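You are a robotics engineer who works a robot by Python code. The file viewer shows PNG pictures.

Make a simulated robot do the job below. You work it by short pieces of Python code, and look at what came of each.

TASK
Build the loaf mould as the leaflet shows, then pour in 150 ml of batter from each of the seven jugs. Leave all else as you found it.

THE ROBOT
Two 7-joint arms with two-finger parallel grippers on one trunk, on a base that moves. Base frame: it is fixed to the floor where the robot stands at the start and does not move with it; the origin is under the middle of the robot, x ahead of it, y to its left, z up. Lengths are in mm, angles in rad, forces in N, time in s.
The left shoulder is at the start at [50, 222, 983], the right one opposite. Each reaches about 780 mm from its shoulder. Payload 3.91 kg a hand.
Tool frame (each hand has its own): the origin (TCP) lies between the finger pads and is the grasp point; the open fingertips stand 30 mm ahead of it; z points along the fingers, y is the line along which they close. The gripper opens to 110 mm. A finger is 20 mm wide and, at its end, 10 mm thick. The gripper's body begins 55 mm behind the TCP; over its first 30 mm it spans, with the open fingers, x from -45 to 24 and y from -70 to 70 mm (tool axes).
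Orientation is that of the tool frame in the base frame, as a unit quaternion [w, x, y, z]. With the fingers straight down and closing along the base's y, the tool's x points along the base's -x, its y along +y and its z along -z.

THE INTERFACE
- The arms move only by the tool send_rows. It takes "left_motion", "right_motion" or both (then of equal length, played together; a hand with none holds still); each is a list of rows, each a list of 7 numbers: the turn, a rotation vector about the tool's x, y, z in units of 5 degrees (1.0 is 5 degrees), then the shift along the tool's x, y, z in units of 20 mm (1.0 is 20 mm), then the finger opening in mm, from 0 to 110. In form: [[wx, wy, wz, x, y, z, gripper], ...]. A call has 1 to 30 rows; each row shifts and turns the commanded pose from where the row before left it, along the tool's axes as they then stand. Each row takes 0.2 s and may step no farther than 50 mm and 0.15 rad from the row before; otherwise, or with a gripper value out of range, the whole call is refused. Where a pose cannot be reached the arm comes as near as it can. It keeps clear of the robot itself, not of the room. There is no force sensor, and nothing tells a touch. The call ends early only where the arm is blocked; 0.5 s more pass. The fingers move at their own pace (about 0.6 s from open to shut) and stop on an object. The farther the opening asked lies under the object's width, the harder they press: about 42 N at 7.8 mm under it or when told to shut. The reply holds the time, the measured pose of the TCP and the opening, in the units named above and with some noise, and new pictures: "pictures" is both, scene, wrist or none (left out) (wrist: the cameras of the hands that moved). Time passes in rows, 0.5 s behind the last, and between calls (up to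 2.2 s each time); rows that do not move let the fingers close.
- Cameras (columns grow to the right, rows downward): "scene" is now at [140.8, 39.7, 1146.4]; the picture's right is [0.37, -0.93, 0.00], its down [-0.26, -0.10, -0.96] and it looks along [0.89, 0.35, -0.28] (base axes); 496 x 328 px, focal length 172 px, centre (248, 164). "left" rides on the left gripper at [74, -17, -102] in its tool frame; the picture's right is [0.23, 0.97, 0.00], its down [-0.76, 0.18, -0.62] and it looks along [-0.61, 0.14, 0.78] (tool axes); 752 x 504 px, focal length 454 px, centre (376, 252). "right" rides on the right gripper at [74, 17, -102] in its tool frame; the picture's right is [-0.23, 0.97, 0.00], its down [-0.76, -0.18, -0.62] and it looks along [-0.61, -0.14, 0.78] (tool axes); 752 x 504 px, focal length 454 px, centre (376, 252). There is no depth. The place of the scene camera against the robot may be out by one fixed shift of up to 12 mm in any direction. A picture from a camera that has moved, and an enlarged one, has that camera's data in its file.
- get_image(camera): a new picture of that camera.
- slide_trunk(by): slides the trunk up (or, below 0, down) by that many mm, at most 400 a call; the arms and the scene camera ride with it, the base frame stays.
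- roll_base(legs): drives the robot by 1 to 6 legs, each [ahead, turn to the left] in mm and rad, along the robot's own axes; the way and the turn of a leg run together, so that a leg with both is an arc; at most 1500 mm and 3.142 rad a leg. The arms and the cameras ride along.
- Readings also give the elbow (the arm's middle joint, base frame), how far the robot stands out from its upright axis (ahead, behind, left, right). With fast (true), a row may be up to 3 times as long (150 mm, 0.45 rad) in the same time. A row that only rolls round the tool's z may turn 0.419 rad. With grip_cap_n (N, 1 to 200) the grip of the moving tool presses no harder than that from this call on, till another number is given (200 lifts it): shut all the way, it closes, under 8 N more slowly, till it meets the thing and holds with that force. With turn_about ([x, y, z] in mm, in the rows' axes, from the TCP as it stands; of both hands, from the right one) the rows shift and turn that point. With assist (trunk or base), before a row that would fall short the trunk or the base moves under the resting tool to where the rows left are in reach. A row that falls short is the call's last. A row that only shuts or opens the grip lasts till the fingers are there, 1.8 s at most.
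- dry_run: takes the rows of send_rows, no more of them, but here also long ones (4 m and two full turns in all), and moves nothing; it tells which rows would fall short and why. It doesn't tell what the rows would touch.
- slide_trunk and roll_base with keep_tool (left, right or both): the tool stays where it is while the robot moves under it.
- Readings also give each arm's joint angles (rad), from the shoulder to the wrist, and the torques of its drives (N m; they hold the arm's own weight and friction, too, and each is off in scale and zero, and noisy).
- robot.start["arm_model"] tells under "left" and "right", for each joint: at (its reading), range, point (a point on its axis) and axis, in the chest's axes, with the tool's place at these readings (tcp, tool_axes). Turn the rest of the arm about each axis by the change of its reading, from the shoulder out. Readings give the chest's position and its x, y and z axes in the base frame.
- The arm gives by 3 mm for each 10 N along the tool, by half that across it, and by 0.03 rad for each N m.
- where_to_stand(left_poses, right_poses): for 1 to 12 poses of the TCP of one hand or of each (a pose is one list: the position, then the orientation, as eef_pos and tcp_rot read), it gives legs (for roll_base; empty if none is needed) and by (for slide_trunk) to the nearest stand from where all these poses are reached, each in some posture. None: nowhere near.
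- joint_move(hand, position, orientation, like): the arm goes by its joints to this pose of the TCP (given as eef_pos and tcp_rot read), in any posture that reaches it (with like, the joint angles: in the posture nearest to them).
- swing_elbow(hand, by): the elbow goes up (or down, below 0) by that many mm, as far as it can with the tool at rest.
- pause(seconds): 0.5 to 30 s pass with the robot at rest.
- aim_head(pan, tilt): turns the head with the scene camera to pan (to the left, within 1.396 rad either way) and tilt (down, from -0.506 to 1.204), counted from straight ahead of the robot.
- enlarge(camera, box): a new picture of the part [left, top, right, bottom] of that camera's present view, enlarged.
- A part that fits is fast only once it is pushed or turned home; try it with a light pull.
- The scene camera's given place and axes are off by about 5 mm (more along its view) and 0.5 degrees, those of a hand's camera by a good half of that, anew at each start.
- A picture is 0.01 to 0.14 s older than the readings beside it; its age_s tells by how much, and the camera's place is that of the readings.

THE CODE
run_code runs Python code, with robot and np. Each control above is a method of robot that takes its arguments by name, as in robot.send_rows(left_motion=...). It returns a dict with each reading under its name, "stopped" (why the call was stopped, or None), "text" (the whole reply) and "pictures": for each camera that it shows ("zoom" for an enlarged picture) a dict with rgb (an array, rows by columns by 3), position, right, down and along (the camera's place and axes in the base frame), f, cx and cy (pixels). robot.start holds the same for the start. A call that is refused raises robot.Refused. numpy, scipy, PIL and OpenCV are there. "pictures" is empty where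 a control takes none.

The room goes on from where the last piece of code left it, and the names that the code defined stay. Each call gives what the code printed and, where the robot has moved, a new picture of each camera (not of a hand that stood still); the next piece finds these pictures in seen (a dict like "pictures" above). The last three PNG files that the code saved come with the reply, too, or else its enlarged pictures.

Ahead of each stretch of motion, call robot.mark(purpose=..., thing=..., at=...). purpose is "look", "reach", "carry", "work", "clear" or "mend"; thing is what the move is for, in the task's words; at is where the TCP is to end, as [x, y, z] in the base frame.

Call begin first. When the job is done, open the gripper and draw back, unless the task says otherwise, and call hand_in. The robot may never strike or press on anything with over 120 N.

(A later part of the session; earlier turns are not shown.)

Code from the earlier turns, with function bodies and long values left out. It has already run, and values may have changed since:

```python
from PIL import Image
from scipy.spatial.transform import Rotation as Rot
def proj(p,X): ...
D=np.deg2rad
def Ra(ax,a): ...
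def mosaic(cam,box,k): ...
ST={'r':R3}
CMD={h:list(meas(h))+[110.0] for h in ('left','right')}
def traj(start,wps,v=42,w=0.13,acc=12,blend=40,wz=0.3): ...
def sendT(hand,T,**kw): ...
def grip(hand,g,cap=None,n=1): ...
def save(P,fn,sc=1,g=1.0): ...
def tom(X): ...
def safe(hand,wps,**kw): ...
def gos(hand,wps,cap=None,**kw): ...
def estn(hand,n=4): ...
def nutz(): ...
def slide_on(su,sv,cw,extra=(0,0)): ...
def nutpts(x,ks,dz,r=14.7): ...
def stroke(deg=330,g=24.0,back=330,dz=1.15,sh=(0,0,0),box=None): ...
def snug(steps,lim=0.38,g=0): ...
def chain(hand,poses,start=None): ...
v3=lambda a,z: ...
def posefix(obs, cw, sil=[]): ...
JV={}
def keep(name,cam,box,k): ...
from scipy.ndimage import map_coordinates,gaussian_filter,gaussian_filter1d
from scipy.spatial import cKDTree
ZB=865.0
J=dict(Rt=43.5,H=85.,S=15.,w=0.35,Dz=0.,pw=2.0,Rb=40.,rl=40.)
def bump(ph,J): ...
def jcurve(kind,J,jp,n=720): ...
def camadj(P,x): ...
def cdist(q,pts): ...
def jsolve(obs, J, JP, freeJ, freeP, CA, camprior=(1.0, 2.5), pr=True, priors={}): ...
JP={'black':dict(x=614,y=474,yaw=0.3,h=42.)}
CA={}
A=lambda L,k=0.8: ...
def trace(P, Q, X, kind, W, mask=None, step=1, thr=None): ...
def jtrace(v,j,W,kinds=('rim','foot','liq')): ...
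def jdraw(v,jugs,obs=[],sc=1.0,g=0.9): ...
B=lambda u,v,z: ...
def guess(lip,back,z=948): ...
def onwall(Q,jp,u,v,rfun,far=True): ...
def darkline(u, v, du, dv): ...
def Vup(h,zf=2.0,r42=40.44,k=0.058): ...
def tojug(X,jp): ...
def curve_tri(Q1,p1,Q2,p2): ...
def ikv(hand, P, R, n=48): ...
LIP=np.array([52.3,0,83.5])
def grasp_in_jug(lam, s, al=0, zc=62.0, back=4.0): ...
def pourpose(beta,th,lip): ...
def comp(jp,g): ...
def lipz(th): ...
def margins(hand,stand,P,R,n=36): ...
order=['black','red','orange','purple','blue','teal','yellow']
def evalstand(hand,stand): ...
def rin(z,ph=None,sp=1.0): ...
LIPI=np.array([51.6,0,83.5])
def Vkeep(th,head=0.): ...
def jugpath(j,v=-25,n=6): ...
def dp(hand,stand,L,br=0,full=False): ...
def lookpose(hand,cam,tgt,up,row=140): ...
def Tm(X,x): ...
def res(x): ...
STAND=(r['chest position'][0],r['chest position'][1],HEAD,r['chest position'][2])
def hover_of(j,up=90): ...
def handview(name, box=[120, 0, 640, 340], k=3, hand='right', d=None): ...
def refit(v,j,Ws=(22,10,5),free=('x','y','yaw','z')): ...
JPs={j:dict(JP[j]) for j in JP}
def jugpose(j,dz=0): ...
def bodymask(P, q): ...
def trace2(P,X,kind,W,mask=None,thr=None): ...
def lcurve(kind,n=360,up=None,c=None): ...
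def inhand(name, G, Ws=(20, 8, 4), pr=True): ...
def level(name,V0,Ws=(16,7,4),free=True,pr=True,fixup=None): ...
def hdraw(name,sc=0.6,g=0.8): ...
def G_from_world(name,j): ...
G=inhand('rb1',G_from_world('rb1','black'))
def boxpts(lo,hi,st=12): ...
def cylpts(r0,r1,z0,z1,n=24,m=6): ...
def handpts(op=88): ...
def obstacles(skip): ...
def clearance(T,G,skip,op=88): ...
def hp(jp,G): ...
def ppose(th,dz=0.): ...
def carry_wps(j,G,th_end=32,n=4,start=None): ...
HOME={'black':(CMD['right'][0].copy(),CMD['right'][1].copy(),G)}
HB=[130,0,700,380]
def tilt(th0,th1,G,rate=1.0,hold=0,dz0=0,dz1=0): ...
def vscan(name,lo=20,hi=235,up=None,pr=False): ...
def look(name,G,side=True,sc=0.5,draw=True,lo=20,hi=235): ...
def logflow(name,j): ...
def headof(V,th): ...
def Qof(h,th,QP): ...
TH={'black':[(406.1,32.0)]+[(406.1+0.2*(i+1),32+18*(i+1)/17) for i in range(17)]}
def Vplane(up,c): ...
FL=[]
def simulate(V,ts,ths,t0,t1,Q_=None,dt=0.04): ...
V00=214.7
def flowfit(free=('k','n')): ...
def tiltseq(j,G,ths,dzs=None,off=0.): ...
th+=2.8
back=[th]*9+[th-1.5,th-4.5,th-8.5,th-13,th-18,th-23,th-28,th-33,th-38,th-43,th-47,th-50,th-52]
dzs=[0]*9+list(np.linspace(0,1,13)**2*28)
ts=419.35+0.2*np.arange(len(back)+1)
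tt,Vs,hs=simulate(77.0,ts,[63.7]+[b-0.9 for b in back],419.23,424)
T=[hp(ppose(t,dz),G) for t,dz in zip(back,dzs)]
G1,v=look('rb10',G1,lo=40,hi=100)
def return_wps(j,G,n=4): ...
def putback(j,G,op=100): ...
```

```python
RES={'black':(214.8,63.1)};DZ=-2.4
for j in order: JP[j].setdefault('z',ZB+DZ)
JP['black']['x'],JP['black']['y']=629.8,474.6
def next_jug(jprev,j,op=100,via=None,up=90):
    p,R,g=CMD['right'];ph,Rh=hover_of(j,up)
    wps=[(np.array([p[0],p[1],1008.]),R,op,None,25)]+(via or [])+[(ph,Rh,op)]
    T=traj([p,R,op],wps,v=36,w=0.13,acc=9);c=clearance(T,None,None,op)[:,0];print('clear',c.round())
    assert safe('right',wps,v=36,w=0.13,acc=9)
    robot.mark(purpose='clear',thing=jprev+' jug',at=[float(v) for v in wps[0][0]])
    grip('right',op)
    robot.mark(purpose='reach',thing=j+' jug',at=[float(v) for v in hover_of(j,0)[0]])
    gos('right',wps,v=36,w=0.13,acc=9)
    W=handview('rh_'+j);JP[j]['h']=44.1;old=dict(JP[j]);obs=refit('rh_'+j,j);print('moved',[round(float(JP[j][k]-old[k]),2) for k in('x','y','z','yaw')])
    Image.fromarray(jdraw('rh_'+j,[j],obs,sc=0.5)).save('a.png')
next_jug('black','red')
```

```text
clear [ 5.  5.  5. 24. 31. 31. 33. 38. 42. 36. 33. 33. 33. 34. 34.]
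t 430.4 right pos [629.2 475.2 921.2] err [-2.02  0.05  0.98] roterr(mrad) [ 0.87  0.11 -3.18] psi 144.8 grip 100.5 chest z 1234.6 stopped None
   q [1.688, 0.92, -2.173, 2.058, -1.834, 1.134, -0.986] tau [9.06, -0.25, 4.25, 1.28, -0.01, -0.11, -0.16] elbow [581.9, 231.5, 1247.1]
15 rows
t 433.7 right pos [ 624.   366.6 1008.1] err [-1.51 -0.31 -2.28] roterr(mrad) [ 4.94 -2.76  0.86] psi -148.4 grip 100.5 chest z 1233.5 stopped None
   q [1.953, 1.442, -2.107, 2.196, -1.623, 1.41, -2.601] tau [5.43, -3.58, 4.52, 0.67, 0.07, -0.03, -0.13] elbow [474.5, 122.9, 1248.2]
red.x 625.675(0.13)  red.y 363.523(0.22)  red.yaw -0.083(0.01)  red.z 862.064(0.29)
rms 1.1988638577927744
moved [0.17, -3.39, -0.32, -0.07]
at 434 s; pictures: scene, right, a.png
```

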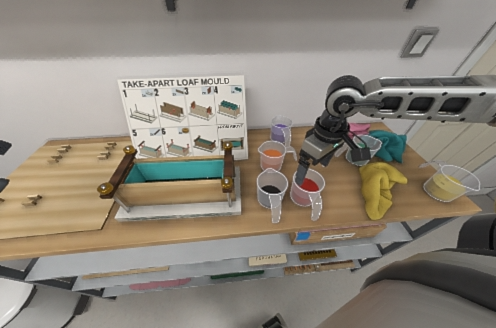

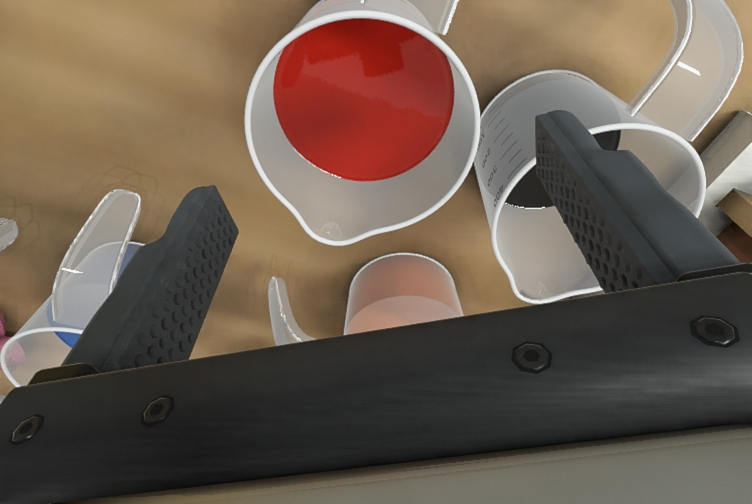

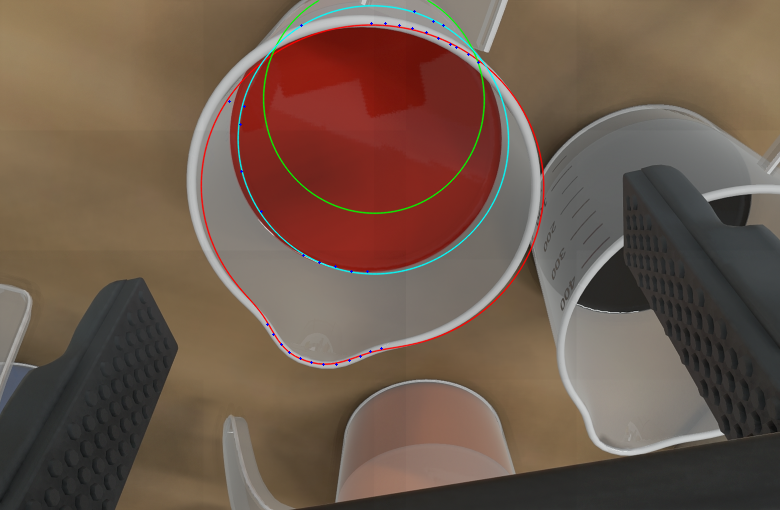

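```python
JP['red'].update(x=625.5,y=366.9,z=862.4,yaw=-0.008)
JP['b2']=dict(JP['black'],h=14.4);JP['o2']=dict(JP['orange'])
def refit(v,j,Ws=(45,30,14,6),free=('x','y','yaw','z')):
    for W_ in Ws:
        obs=[(v_,j_,k,p[::2],s) for v_,j_,k,p,s in jtrace(v,j,W_)]
        jsolve(obs,J,JP,[],list(free if W_<20 else('x','y')),CA,camprior=None,pr=W_==Ws[-1])
    return obs
obs=refit('rh_red','red')
W=handview('rh2',box=[300,0,752,340]);refit('rh2','b2');print(JP['black'])
Image.fromarray(jdraw('rh_red',['red','b2','o2'],obs,sc=0.6)).save('a.png')
S=keep('s4','scene',[240,130,340,230],6);CA['s4']=CA['s3'];JP['r2']=dict(JPs['red'],z=ZB);JP['b3']=dict(JPs['black'],z=ZB,h=14.4);Image.fromarray(jdraw('s4',['r2','b3'],sc=1.5)).save('b.png')
```

```text
red.x 625.477(0.05)  red.y 361.174(0.04)  red.yaw -0.012(0.01)  red.z 862.478(0.10)
rms 0.37023901884349136
b2.x 629.834(0.06)  b2.y 468.987(0.10)  b2.yaw -0.052(0.00)  b2.z 862.720(0.15)
rms 0.6184475814065606
{'x': 629.8, 'y': 474.6, 'yaw': np.float64(-0.05201883385157975), 'h': 44.1, 'z': np.float64(862.6356127407048)}
at 434 s; pictures: a.png, b.png
```

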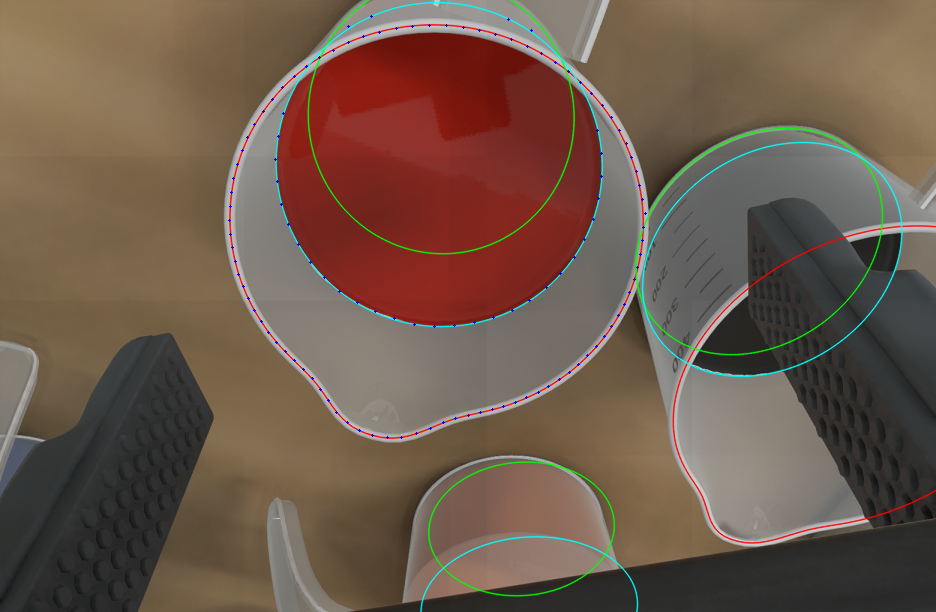

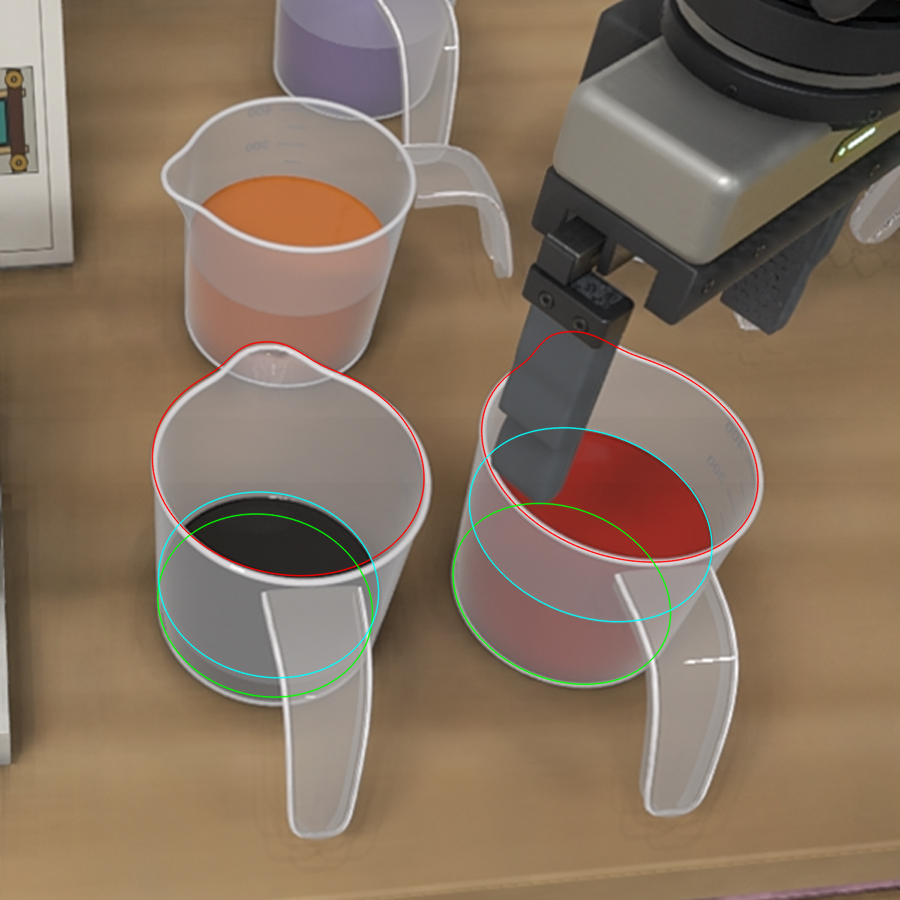

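```python
def grasp(j,op=100):
    pg,Rg=hover_of(j,0);dd=JV['rh_'+j]['d'];pg=pg-dd[:3]*[1,1,0.5];p=CMD['right'][0]
    robot.mark(purpose='reach',thing=j+' jug',at=[float(v) for v in pg])
    gos('right',[(np.array([pg[0],pg[1],p[2]-22]),Rg,op,None,8),(pg,Rg,op)],v=20,acc=8)
    grip('right',0,cap=30)
    nm='rg_'+j;W=handview(nm,box=HB);G=inhand(nm,G_from_world(nm,j),Ws=(36,20,8,4));v=vscan(nm,190,235)[0];print('V scan',round(v,1));v2=level(nm,v,Ws=(4,3))
    HOME[j]=(CMD['right'][0].copy(),CMD['right'][1].copy(),G);V0S[j]=(v,v2)
    Image.fromarray(hdraw(nm,0.5)).save('a.png');return G
V0S={'black':(215.1,214.5)}
G=grasp('red')
FL.append(('black',424.2,12.2,63.1,0));flowfit(('k','n','b'))
```

```text
7 rows
t 435.5 right pos [627.6 361.9 922.9] err [ 0.38 -0.4   1.77] roterr(mrad) [ 4.93 -2.77  0.5 ] psi -148.7 grip 100.5 chest z 1230.2 stopped None
   q [1.737, 1.368, -2.196, 2.1, -1.787, 1.152, -2.578] tau [5.85, -2.43, 4.13, 1.13, -0.07, -0.17, -0.09] elbow [492.1, 133.6, 1226.9]
t 436.7 right pos [626.1 362.3 919.8] err [-1.12 -0.   -1.33] roterr(mrad) [ 3.55 -5.24 -3.36] psi -148.9 grip 86.6 chest z 1230.2 stopped None
   q [1.731, 1.367, -2.196, 2.098, -1.791, 1.15, -2.569] tau [5.94, -1.51, 4.43, 1.53, 0.04, -0.06, -0.13] elbow [492.1, 133.6, 1226.9]
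rim centre in tool [  0.56  -0.17 -24.4 ] slip(mrad) [ 0.18  2.47 -0.01] sd [0.55 0.29] n [91, 57] med 0.4
tilt 0.11 side -0.08
V scan 215.4
V 214.4 ml surface tilt -0.04 side 0.12 h at axis 44.03 head at lip -39.50 n 209 med 0.53
{'k': 27.01, 'n': 5.05, 'h0': 0.0, 'b': 0.63} [ 2.02 -1.76 -0.19  0.34 -2.31  0.24  2.2 ]
at 437 s; pictures: scene, right, a.png
```

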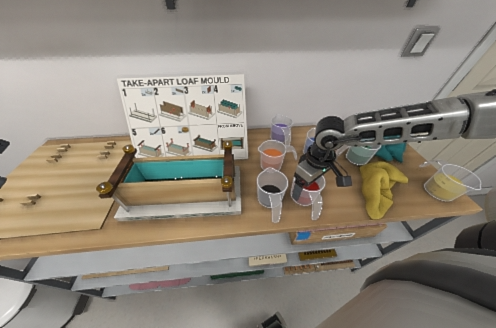

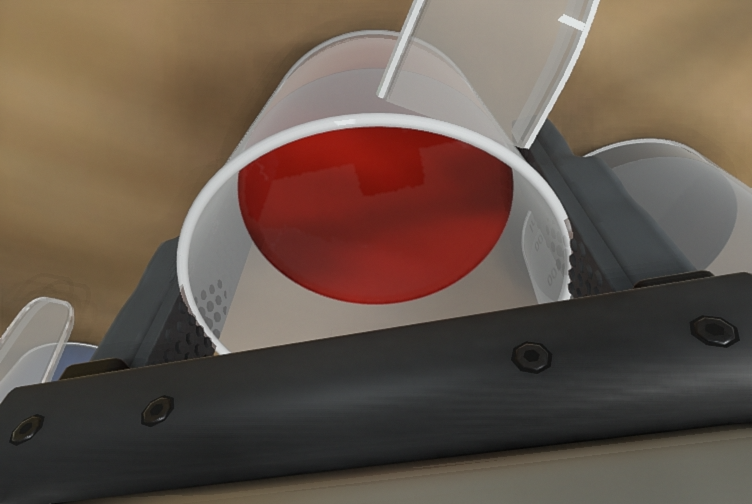

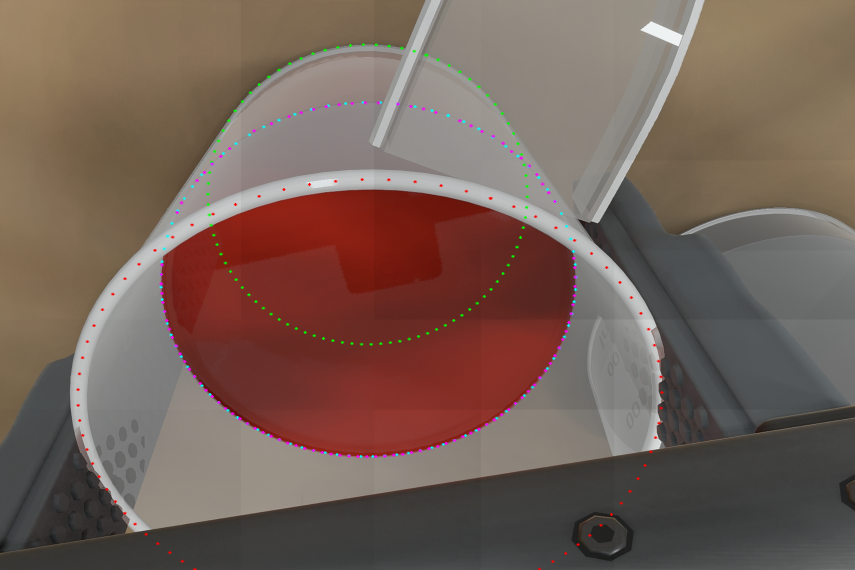

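```python
def plan_check(j,G):
    wps=carry_wps(j,G,th_end=36);T=traj(CMD['right'],wps,v=32,w=0.11,acc=7);c=clearance(T,G,j);print(len(T),'rows, clear',c.min(0),'after lift',c[5:].min(0))
    Tp=[hp(ppose(t),G) for t in(42,48,54,60,63,66,69)];print('pour clear',clearance(Tp,G,j).min(0))
    Tall=[T[i][:2] for i in np.linspace(0,len(T)-1,22).round().astype(int)]+Tp;print(chain('right',Tall))
    q=dp('right',STAND,Tall,br=1,full=True);print('q at lift, 36, 66:',q[[0,21,-2]].round(2).tolist())
    return wps
wps=plan_check('red',G)
SEQ=[38.5,41.5,44.3,46.6,48.2]+list(48.2+0.56*np.arange(1,26))
tt,Vs,hs=simulate(V00,0.05+0.2*np.arange(31),np.array([36]+SEQ)-0.5,0,6.4);print(SEQ[-1],Vs[::10].round(),hs[::10].round(1))
```

```text
28 rows, clear [16.89 22.72] after lift [35.16 22.72]
pour clear [19.43 23.65]
every row is in reach
q at lift, 36, 66: [[1.36, 1.39, -1.79, 2.09, -1.83, 1.22, -2.59], [1.33, 0.39, -1.32, 1.52, -1.75, 1.1, -0.65], [1.36, 0.63, -1.65, 1.68, -1.42, 0.26, -0.94]]
62.2 [215. 215. 215. 211. 198. 187. 176. 166. 157. 148. 138. 130. 121. 113. 105.  97.  90.] [-2.7 -1.4  4.7  9.1  9.3  9.   8.8  8.7  8.6  8.5  8.4  8.3  8.2  8.1  7.9  7.8  7.6]
at 437 s; pictures: scene
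```

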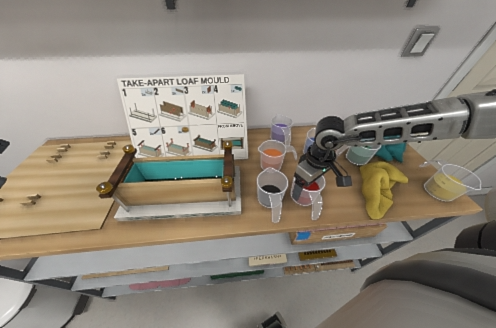

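```python
SEQ=[38.5,41.3,43.9,46.0,47.5]+list(47.5+0.58*np.arange(1,26))
def tilt_of(name):
    P=JV[name];up=(P['hand'][1]@P['G'][1])[2];return float(np.rad2deg(np.arctan2(-up[0],up[2])))
def carry_and_pour(j,G,wps):
    robot.mark(purpose='carry',thing=j+' jug',at=[float(v) for v in wps[-1][0]])
    gos('right',wps,v=32,w=0.11,acc=7)
    G1,v=look('rp0_'+j,G,side=False,draw=False,lo=190,hi=235);P=JV['rp0_'+j];hp_,hR=P['hand']
    lip=tom(hp_+hR@(G1[0]+G1[1]@LIP));t0=tilt_of('rp0_'+j);print('lip in mould frame',lip)
    assert abs(t0-36)<1.5 and abs(lip[0])<6 and abs(v-215)<8
    TH[j]=[(ST['r']['time'],t0)]
    robot.mark(purpose='work',thing=j+' batter into the mould',at=[float(v) for v in hp(ppose(62),G)[0]])
    tiltseq(j,G,SEQ,off=t0-36-0.2)
    G1,v=look('rp1_'+j,G1,lo=60,hi=140);logflow('rp1_'+j,j)
    ts,ths=np.array(TH[j]).T;tt,Vs,hs=simulate(V00,ts,ths,ts[0],ST['r']['time']-0.07);print('model',round(Vs[-1],1))
    return G1
G1=carry_and_pour('red',G,wps)
```

```text
28 rows
t 442.6 right pos [ 679.8  775.4 1061.1] err [ 0.41 -1.4  -0.45] roterr(mrad) [-2.56 -2.82 -0.39] psi 124.6 grip 86.6 chest z 1235.7 stopped None
   q [1.663, 0.396, -1.765, 1.52, -1.433, 0.796, -0.642] tau [13.84, -0.63, 6.63, -0.32, 0.0, -0.99, -0.09] elbow [621.3, 385.5, 1260.0]
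rim centre in tool [  0.63  -0.22 -23.93] slip(mrad) [  1.23 -14.25  -0.06] sd [1.7 0.9] n [90, 7] med 0.56
tilt 35.20 side 0.48
scan V 222.4 score 17.1 head -1.87
V 220.4 ml surface tilt 35.21 side 0.93 h at axis 44.45 head at lip -2.16 n 93 med 0.56
lip in mould frame [  0.98 -26.51 165.59]
t 448.8 right pos [ 679.   766.9 1053.5] err [ 0.08  0.24 -0.  ] roterr(mrad) [-4.13 -0.92 -4.11] psi 139.4 grip 86.7 chest z 1236.6 stopped None
   q [1.447, 0.606, -1.703, 1.684, -1.504, 0.314, -0.778] tau [12.69, 0.41, 7.04, 1.74, 0.15, -1.24, -0.13] elbow [610.7, 321.4, 1200.1]
tail 0.15
rim centre in tool [  0.82  -0.22 -21.44] slip(mrad) [10.89 -9.81  0.03] sd [2.25 1.08] n [75, 4] med 0.82
tilt 60.25 side 0.24
scan V 124.9 score -0.6 head 11.49
V 124.5 ml surface tilt 60.09 side 0.66 h at axis 16.40 head at lip 11.26 n 31 med 0.67
model 100.2
at 455 s; pictures: scene, right, a.png, b.png
```

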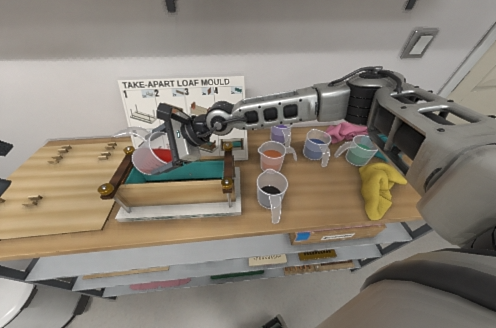

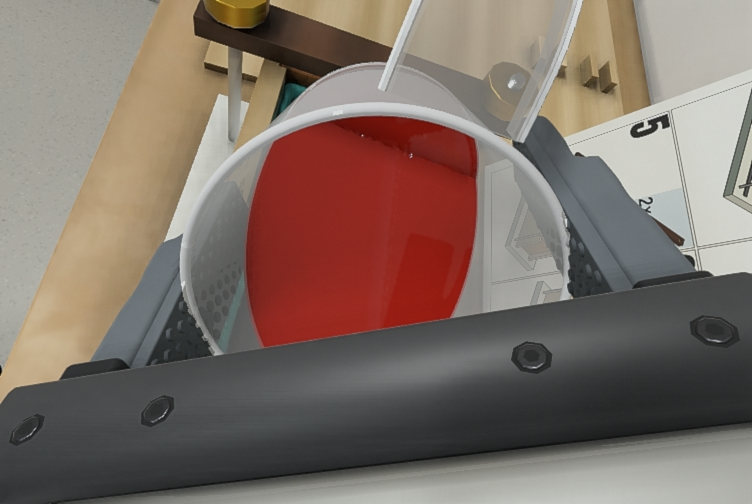

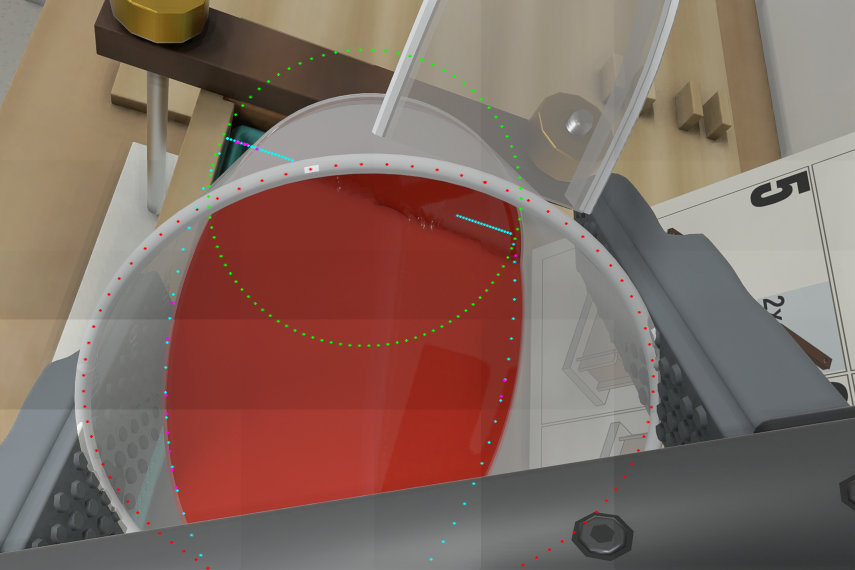

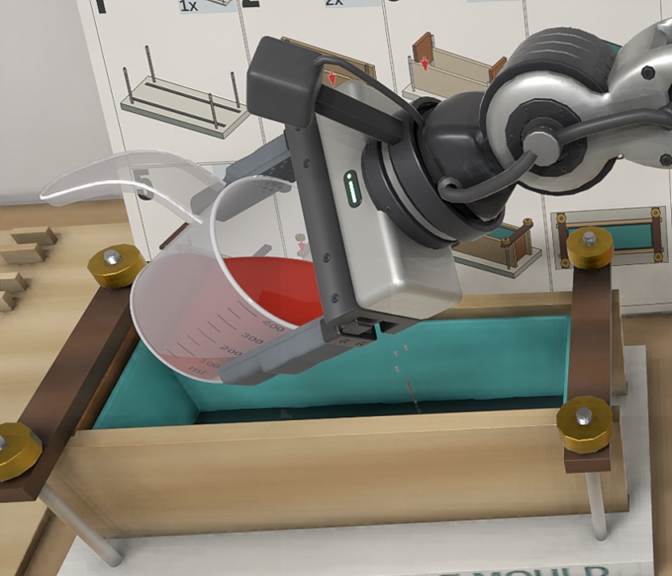

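```python
def slipscan(name,G,rng=(-22,22),pr=True):
    P=JV[name];T=P['T'];p,R=G
    if P.get('imf') is None: P['imf']=gaussian_filter(P['rgb'].astype(np.float32),(0.8,0.8,0))
    im=P['imf'];piv=p+R@[0,0,81];sc=[];As=np.arange(rng[0],rng[1],0.15);Xf,_=lcurve('foot',120);Xr,_=lcurve('rim',120)
    def edge(q,offs):
        t=np.gradient(q,axis=0);t/=np.linalg.norm(t,axis=1)[:,None]+1e-9;nr=np.stack([t[:,1],-t[:,0]],1)
        S_=lambda o:np.stack([map_coordinates(im[...,k],[(q+o*nr)[:,1],(q+o*nr)[:,0]],order=1,mode='nearest') for k in range(3)],1)
        return np.max([np.minimum(np.abs(S_(o+2)-S_(o-2)).max(1),25) for o in offs],0)
    for a in As:
        Rr=Ra(1,D(a));R2=Rr@R;p2=piv+Rr@(p-piv);cj=R2.T@(T['position']-p2);dv=cj[:2]-Xf[:,:2];m=(Xf[:,:2]*dv).sum(1)/J['Rf']/np.linalg.norm(dv,axis=1)>0.45
        q=proj(T,Xf@R2.T+p2);rq=proj(T,Xr@R2.T+p2);m&=cKDTree(proj(T,lcurve('rim',720)[0]@R2.T+p2)).query(q)[0]>30
        sc.append(edge(q,(-2,0,2))[m].mean() if m.sum()>8 else 0)
    sc=np.array(sc);good=np.where(sc>sc.max()*0.85)[0];k=good[np.argmax(As[good])] if 0 else int(sc.argmax());a=As[k];Rr=Ra(1,D(a))
    if pr: print('slip scan',round(a,2),'score',round(sc[k],1))
    return piv+Rr@(p-piv),Rr@R
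print(robot.get_image(camera='right').get('time'))
for nm in('rp0_red','rp1_red'):
    Gs=slipscan(nm,G);G1=inhand(nm,Gs,Ws=(20,10,5,3));print('total slip deg',np.rad2deg(Rot.from_matrix(G1[1]@G[1].T).as_rotvec()));v=vscan(nm,60,235)[0];print(v);level(nm,v,Ws=(4,3))
Image.fromarray(np.hstack([hdraw('rp0_red',0.45),hdraw('rp1_red',0.45)])).save('a.png')
```

```text
None
slip scan -2.05 score 23.5
rim centre in tool [  0.64  -0.2  -24.77] slip(mrad) [5.57 1.37 0.28] sd [0.27 0.28] n [88, 54] med 0.14
tilt 34.09 side 0.79
total slip deg [ 0.32 -1.97  0.01]
219.69784545898438
V 217.6 ml surface tilt 33.61 side 1.71 h at axis 44.04 head at lip -4.30 n 137 med 0.38
slip scan -8.5 score 21.5
rim centre in tool [  0.54  -0.06 -24.37] slip(mrad) [22.65 17.48  3.18] sd [0.  0.3] n [73, 48] med 0.38
tilt 54.76 side 1.58
total slip deg [ 1.31 -7.5   0.09]
133.1224365234375
V 132.9 ml surface tilt 54.21 side 2.33 h at axis 22.98 head at lip 6.46 n 49 med 0.45
at 458 s; pictures: a.png
```

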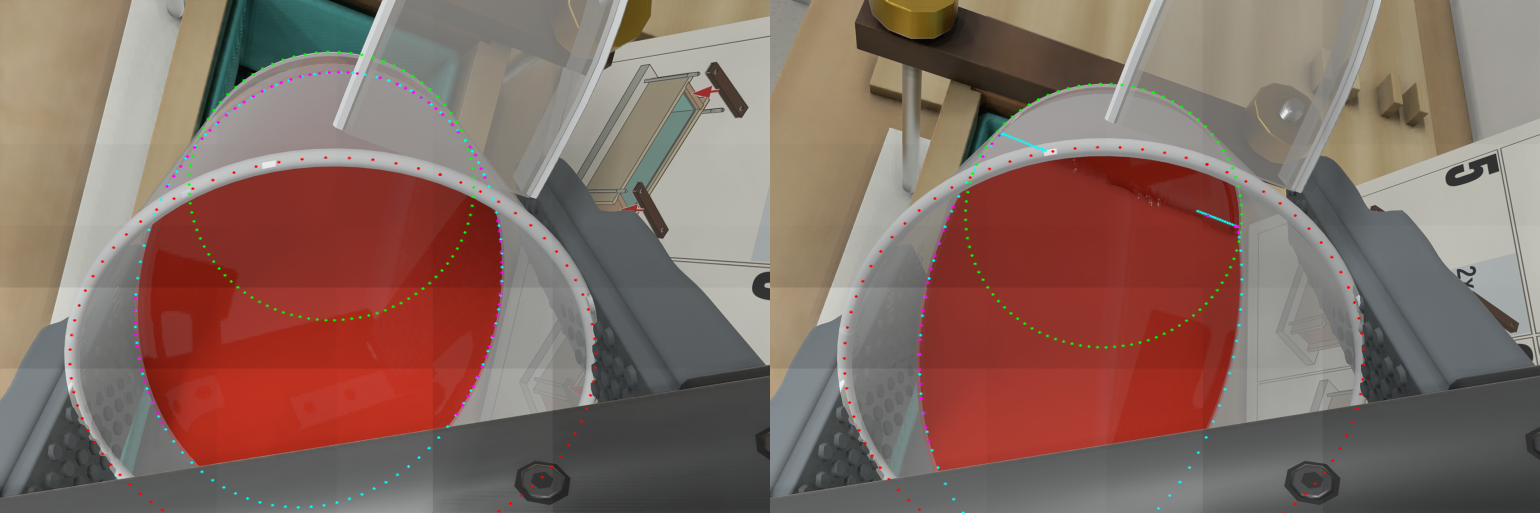

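```python
robot.mark(purpose='work',thing='red batter into the mould',at=[float(v) for v in CMD['right'][0]])
grip('right',0,cap=200)
def look(name,G,side=True,sc=0.5,draw=True,lo=20,hi=235,scan=(-9,9)):
    W=handview(name,box=HB)
    if side:
        S=keep('s_'+name,'scene',[105,95,245,215],4);save(S,'b.png',1.2,0.8)
    G2=inhand(name,slipscan(name,G,scan),Ws=(20,10,5,3));v,c,s_,up=vscan(name,lo,hi);print('scan V %.1f score %.1f head %.2f'%(v,s_,c-up@LIPI))
    v2=level(name,v,Ws=(4,3))
    if draw: Image.fromarray(hdraw(name,sc)).save('a.png')
    return G2,v
G2,v=look('rp2_red',G1,lo=90,hi=150)
print('total slip deg',np.rad2deg(Rot.from_matrix(G2[1]@G[1].T).as_rotvec()))
Tp=[hp(ppose(t),G2) for t in(56,58,60,62,64,66)];print('pour clear',clearance(Tp,G2,'red').T);print(chain('right',Tp));print(Tp[0][0]-CMD['right'][0],np.rad2deg(Rot.from_matrix(Tp[0][1]@CMD['right'][1].T).as_rotvec()))
print(dp('right',STAND,Tp,br=1,full=True).round(2))
```

```text
t 458.1 right pos [ 679.2  766.5 1053. ] err [ 0.28 -0.16 -0.5 ] roterr(mrad) [-4.13 -0.92 -4.11] psi 139.4 grip 86.9 chest z 1236.6 stopped None
   q [1.445, 0.607, -1.703, 1.684, -1.503, 0.314, -0.78] tau [12.54, -0.62, 6.52, 1.45, 0.08, -1.13, -0.09] elbow [612.4, 323.5, 1198.3]
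slip scan 0.15 score 23.3
rim centre in tool [  0.57  -0.04 -24.44] slip(mrad) [ 0.53 -3.84 -0.1 ] sd [0.03 0.31] n [74, 49] med 0.33
tilt 54.65 side 1.57
scan V 114.5 score 10.3 head 4.19
V 112.3 ml surface tilt 54.32 side 1.94 h at axis 17.65 head at lip 3.50 n 102 med 0.45
total slip deg [ 1.34 -7.57  0.08]
pour clear [[32.2  31.58 30.95 27.13 23.3  19.5 ]
 [24.77 24.9  25.05 25.21 25.39 25.55]]
every row is in reach
[-1.09  4.93  5.59] [1.2  1.33 2.49]
[[ 1.63  0.55 -1.97  1.64 -0.65  0.18 -1.49]
 [ 1.62  0.56 -1.97  1.64 -0.42  0.15 -1.73]
 [ 1.6   0.56 -1.98  1.64 -0.13  0.14 -2.03]
 [ 1.59  0.57 -1.98  1.64  0.17  0.15 -2.35]
 [ 1.5   0.6  -1.88  1.64 -0.07  0.15 -2.19]
 [ 1.48  0.61 -1.88  1.64  0.2   0.16 -2.47]]
at 464 s; pictures: scene, b.png, a.png
```

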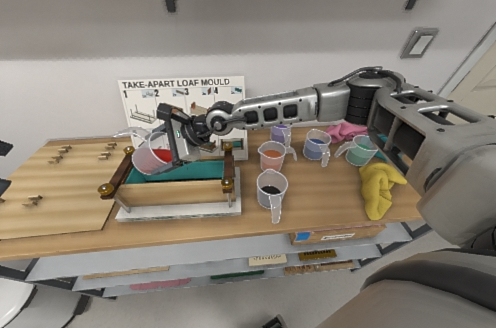

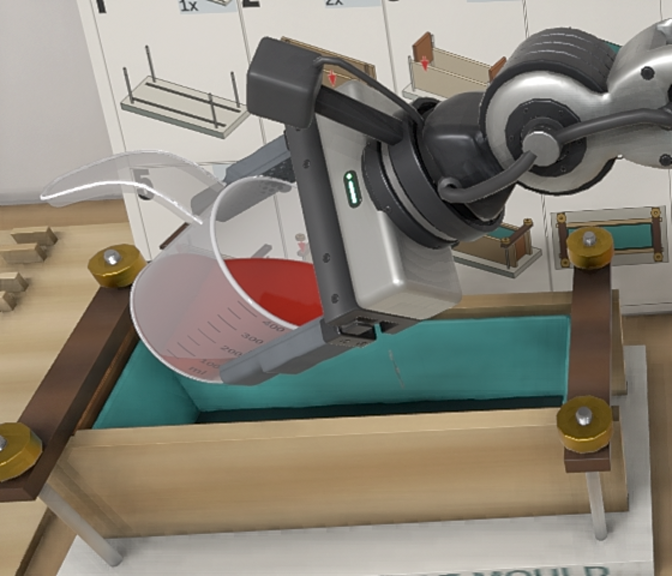

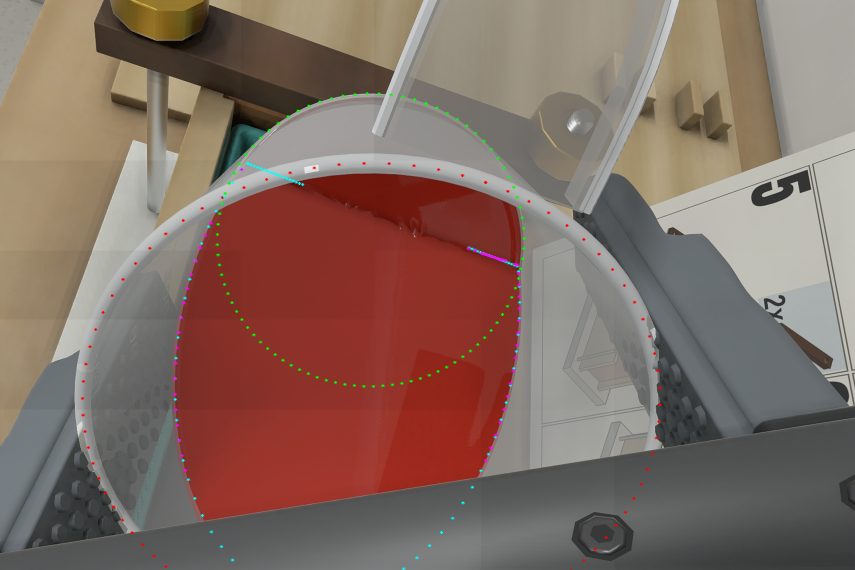

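```python
print([(t,round(Vkeep(t,4.2),1),round(Vkeep(t,3.3),1)) for t in(61,62,62.5,63)])
def virtualG(th):
    p,R,_=CMD['right'];jp,jR=ppose(th);return R.T@(jp-p),R.T@jR
thn=54.65;Gv=virtualG(thn)
seq=[thn+1.3,thn+2.5,thn+3.4]+list(np.linspace(thn+3.4,62.4,11)[1:]);dzs=list(np.linspace(0,4,len(seq)))
T=[hp(ppose(t,dz),Gv) for t,dz in zip(seq,dzs)];print(clearance(T,G2,'red').min(0),chain('right',T))
robot.mark(purpose='work',thing='red batter into the mould',at=[float(v) for v in T[-1][0]])
tiltseq('red',Gv,seq+[seq[-1]]*8,dzs+[4]*8)
G2,v=look('rp3_red',G2,lo=50,hi=110,side=False,scan=(-5,5))
```

```text
[(61, 75.1, 70.1), (62, 69.6, 64.7), (62.5, 66.9, 62.1), (63, 64.3, 59.6)]
[22.54 18.  ] every row is in reach
t 470.8 right pos [ 677.8  761.7 1053.7] err [-0.95 -1.31  0.61] roterr(mrad) [-0.22 -7.42 -7.14] psi 147.5 grip 86.8 chest z 1236.6 stopped None
   q [1.306, 0.649, -1.595, 1.698, -1.398, 0.222, -0.997] tau [12.22, -0.25, 6.34, 2.1, 0.11, -1.05, -0.13] elbow [606.7, 306.4, 1171.4]
tail 8.45
slip scan -0.5 score 20.8
rim centre in tool [  0.41  -0.13 -24.11] slip(mrad) [9.42 5.74 1.43] sd [0.83 0.48] n [76, 33] med 0.74
tilt 62.25 side 1.34
scan V 77.1 score 4.9 head 5.79
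V 76.7 ml surface tilt 62.02 side 1.59 h at axis -1.91 head at lip 5.49 n 121 med 0.5
at 474 s; pictures: scene, right, a.png
```

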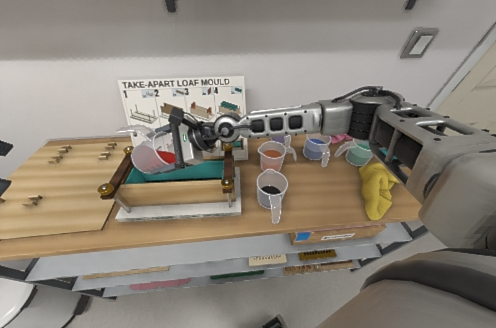

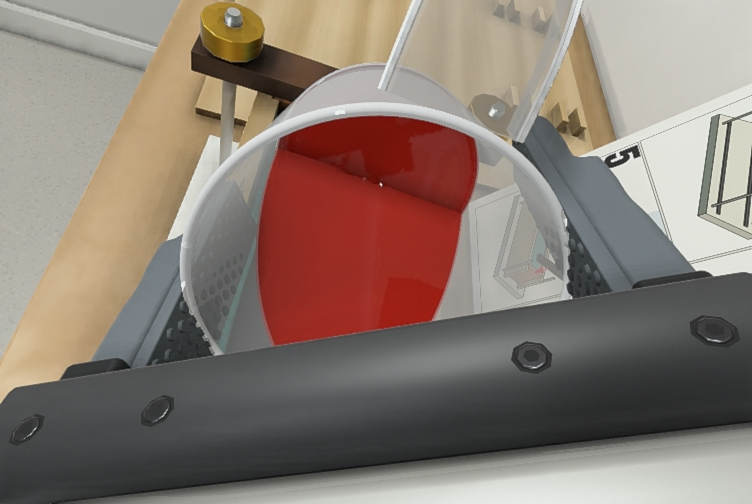

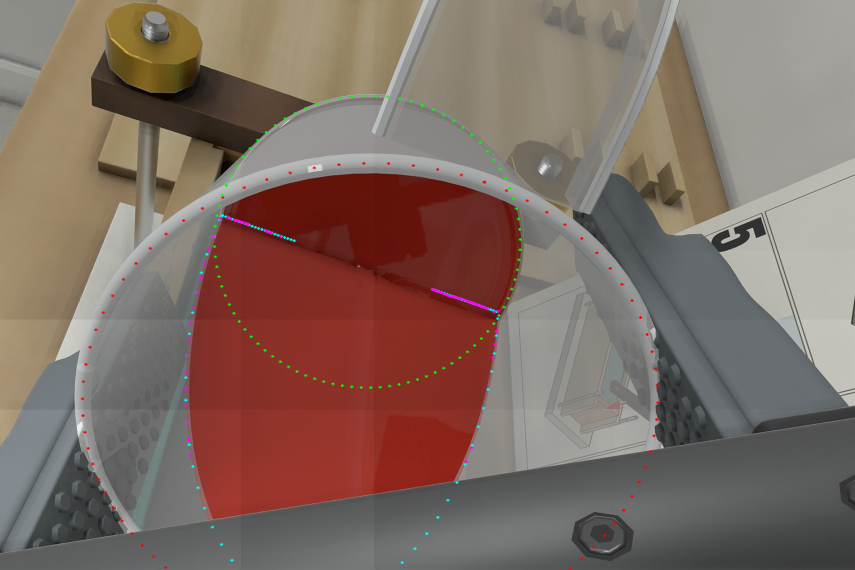

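```python
G2,v=look('rp4_red',G2,lo=50,hi=90,side=False,scan=(-3,3))
print(level('rp4_red',v,Ws=(4,3),free=False))
```

```text
slip scan -0.3 score 21.3
rim centre in tool [  0.42  -0.14 -24.12] slip(mrad) [-0.17  4.77  0.15] sd [0.83 0.49] n [78, 31] med 0.76
tilt 62.23 side 1.34
scan V 71.2 score 0.7 head 4.73
V 70.1 ml surface tilt 62.22 side 1.41 h at axis -4.75 head at lip 4.51 n 125 med 0.48
V 70.1 ml surface tilt 62.23 side 1.34 h at axis -4.81 head at lip 4.52 n 123 med 0.46
70.09319305419922
at 480 s; pictures: a.png
```

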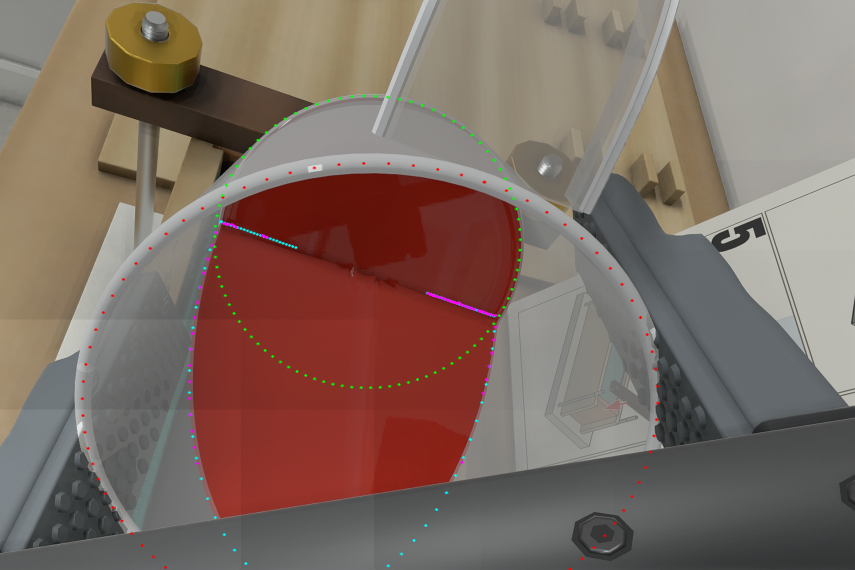

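```python
def tiltback(j,G,th,Gv=None,dz=0):
    Gv=Gv or G
    wps=[hp(ppose(th-6,dz),Gv)+(0,None,10),hp(ppose(42,4),G)+(0,None,20),hp(ppose(26,12),G)+(0,None,20),hp(ppose(12,28),G)+(0,)]
    c=clearance(traj(CMD['right'],wps,v=30,w=0.1,acc=14),G,j);print('clear',c.min(0));assert c.min()>10
    robot.mark(purpose='work',thing=j+' batter into the mould',at=[float(v) for v in wps[-1][0]])
    gos('right',wps,v=30,w=0.1,acc=14)
tiltback('red',G2,62.4,Gv,4)
G3,v=look('rp5_red',G2,lo=40,hi=100,scan=(-5,5))
```

```text
clear [27.06 20.7 ]
11 rows
t 482.8 right pos [ 677.4  778.9 1085.9] err [-0.95 -0.27  0.48] roterr(mrad) [-0.64 -3.89 -1.94] psi 120.8 grip 86.8 chest z 1232.8 stopped None
   q [1.784, 0.211, -1.791, 1.29, -1.236, 1.136, -0.721] tau [13.81, 0.58, 5.25, -1.09, 0.16, -0.39, -0.16] elbow [609.8, 439.8, 1291.2]
slip scan 0.4 score 22.4
rim centre in tool [  0.68  -0.2  -24.71] slip(mrad) [-10.55  -4.66  -1.76] sd [0.67 0.07] n [89, 46] med 0.25
tilt 12.40 side 0.73
scan V 66.8 score 23.0 head -55.59
V 62.8 ml surface tilt 12.47 side 0.57 h at axis 14.41 head at lip -56.32 n 189 med 0.2
at 483 s; pictures: scene, right, b.png, a.png
```

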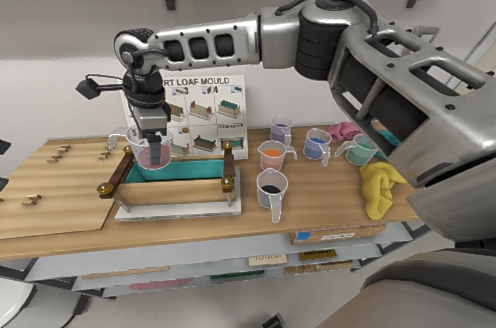

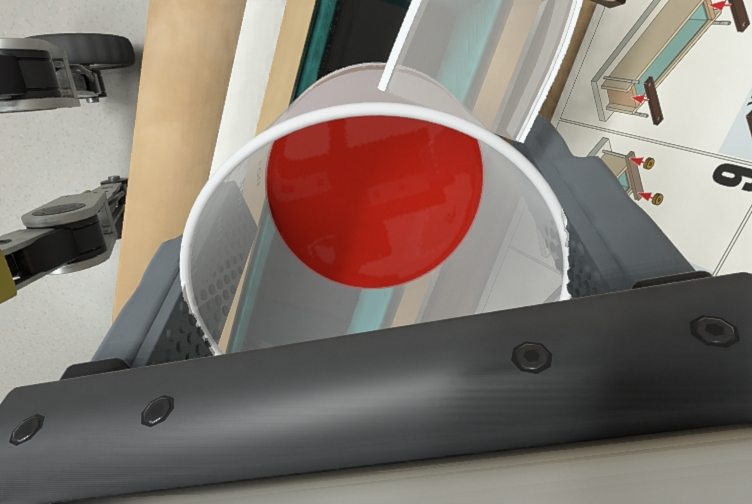

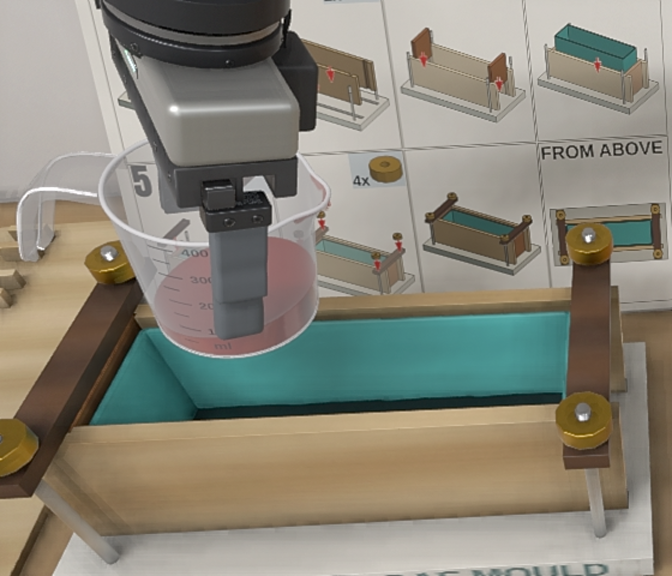

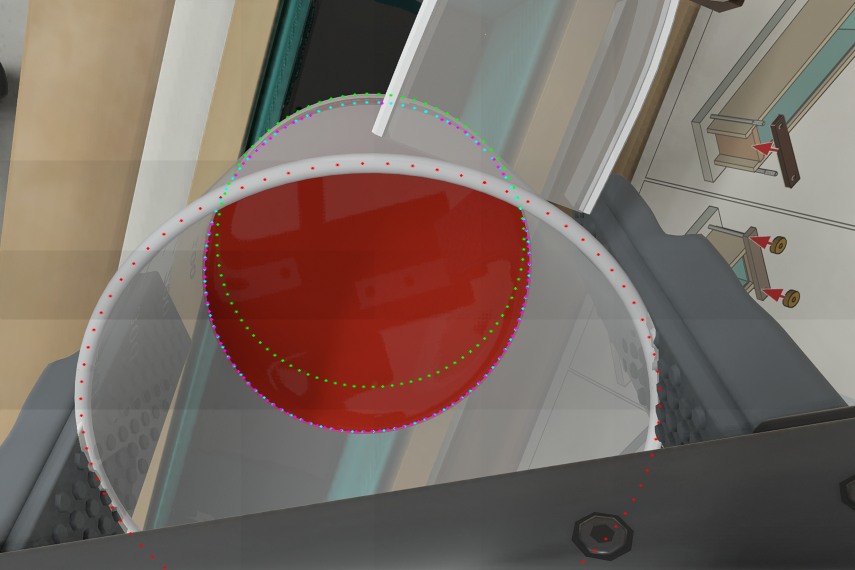

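```python
JP['black']['y']=469.0
def putback(j,G,op=100):
    wps=return_wps(j,G);T=traj(CMD['right'],wps,v=32,w=0.11,acc=7);c=clearance(T,G,j);print('clear',c.min(0),c[:-8].min(0))
    assert c[:-8].min()>10 and c.min()>6
    robot.mark(purpose='carry',thing=j+' jug',at=[float(v) for v in wps[-1][0]])
    gos('right',wps,v=32,w=0.11,acc=7)
    nm='r_'+j+'_down';W=handview(nm,box=HB);G2=inhand(nm,slipscan(nm,G,(-6,6)),Ws=(20,10,5,3));hp_,hR=W['hand'];print('jug foot at',hp_+hR@G2[0],'home',jugpose(j)[0])
    v=vscan(nm,40,100)[0];print('V scan',round(v,1));v2=level(nm,v,Ws=(4,3));RES[j]=(np.mean(V0S[j]),(v+v2)/2);print('poured',round(RES[j][0]-RES[j][1],1));return G2
G4=putback('red',G3);JP['black']['y']=474.6
```

```text
clear [11.84 17.19] [50.86 24.95]
27 rows
t 488.5 right pos [621.9 360.9 922.8] err [-2.32 -0.25  2.14] roterr(mrad) [-0.91 -2.49 -3.39] psi -148.8 grip 86.8 chest z 1235.7 stopped None
   q [1.569, 1.312, -2.019, 2.018, -1.686, 1.271, -2.623] tau [7.16, 0.26, 4.43, 1.54, 0.11, -0.07, -0.1] elbow [505.6, 146.1, 1227.5]
slip scan 0.0 score 22.2
rim centre in tool [  0.51  -0.09 -24.53] slip(mrad) [ 0.79 -0.77  0.09] sd [0.73 0.28] n [91, 48] med 0.49
tilt 0.07 side -0.28
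jug foot at [624.57 361.11 863.66] home [625.48 361.17 862.48]
V scan 65.9
V 62.9 ml surface tilt 0.27 side -0.11 h at axis 14.47 head at lip -68.79 n 180 med 0.05
poured 150.5
at 489 s; pictures: scene, right, 1945_zoom.png, 1946_zoom.png, 1947_zoom.png
```

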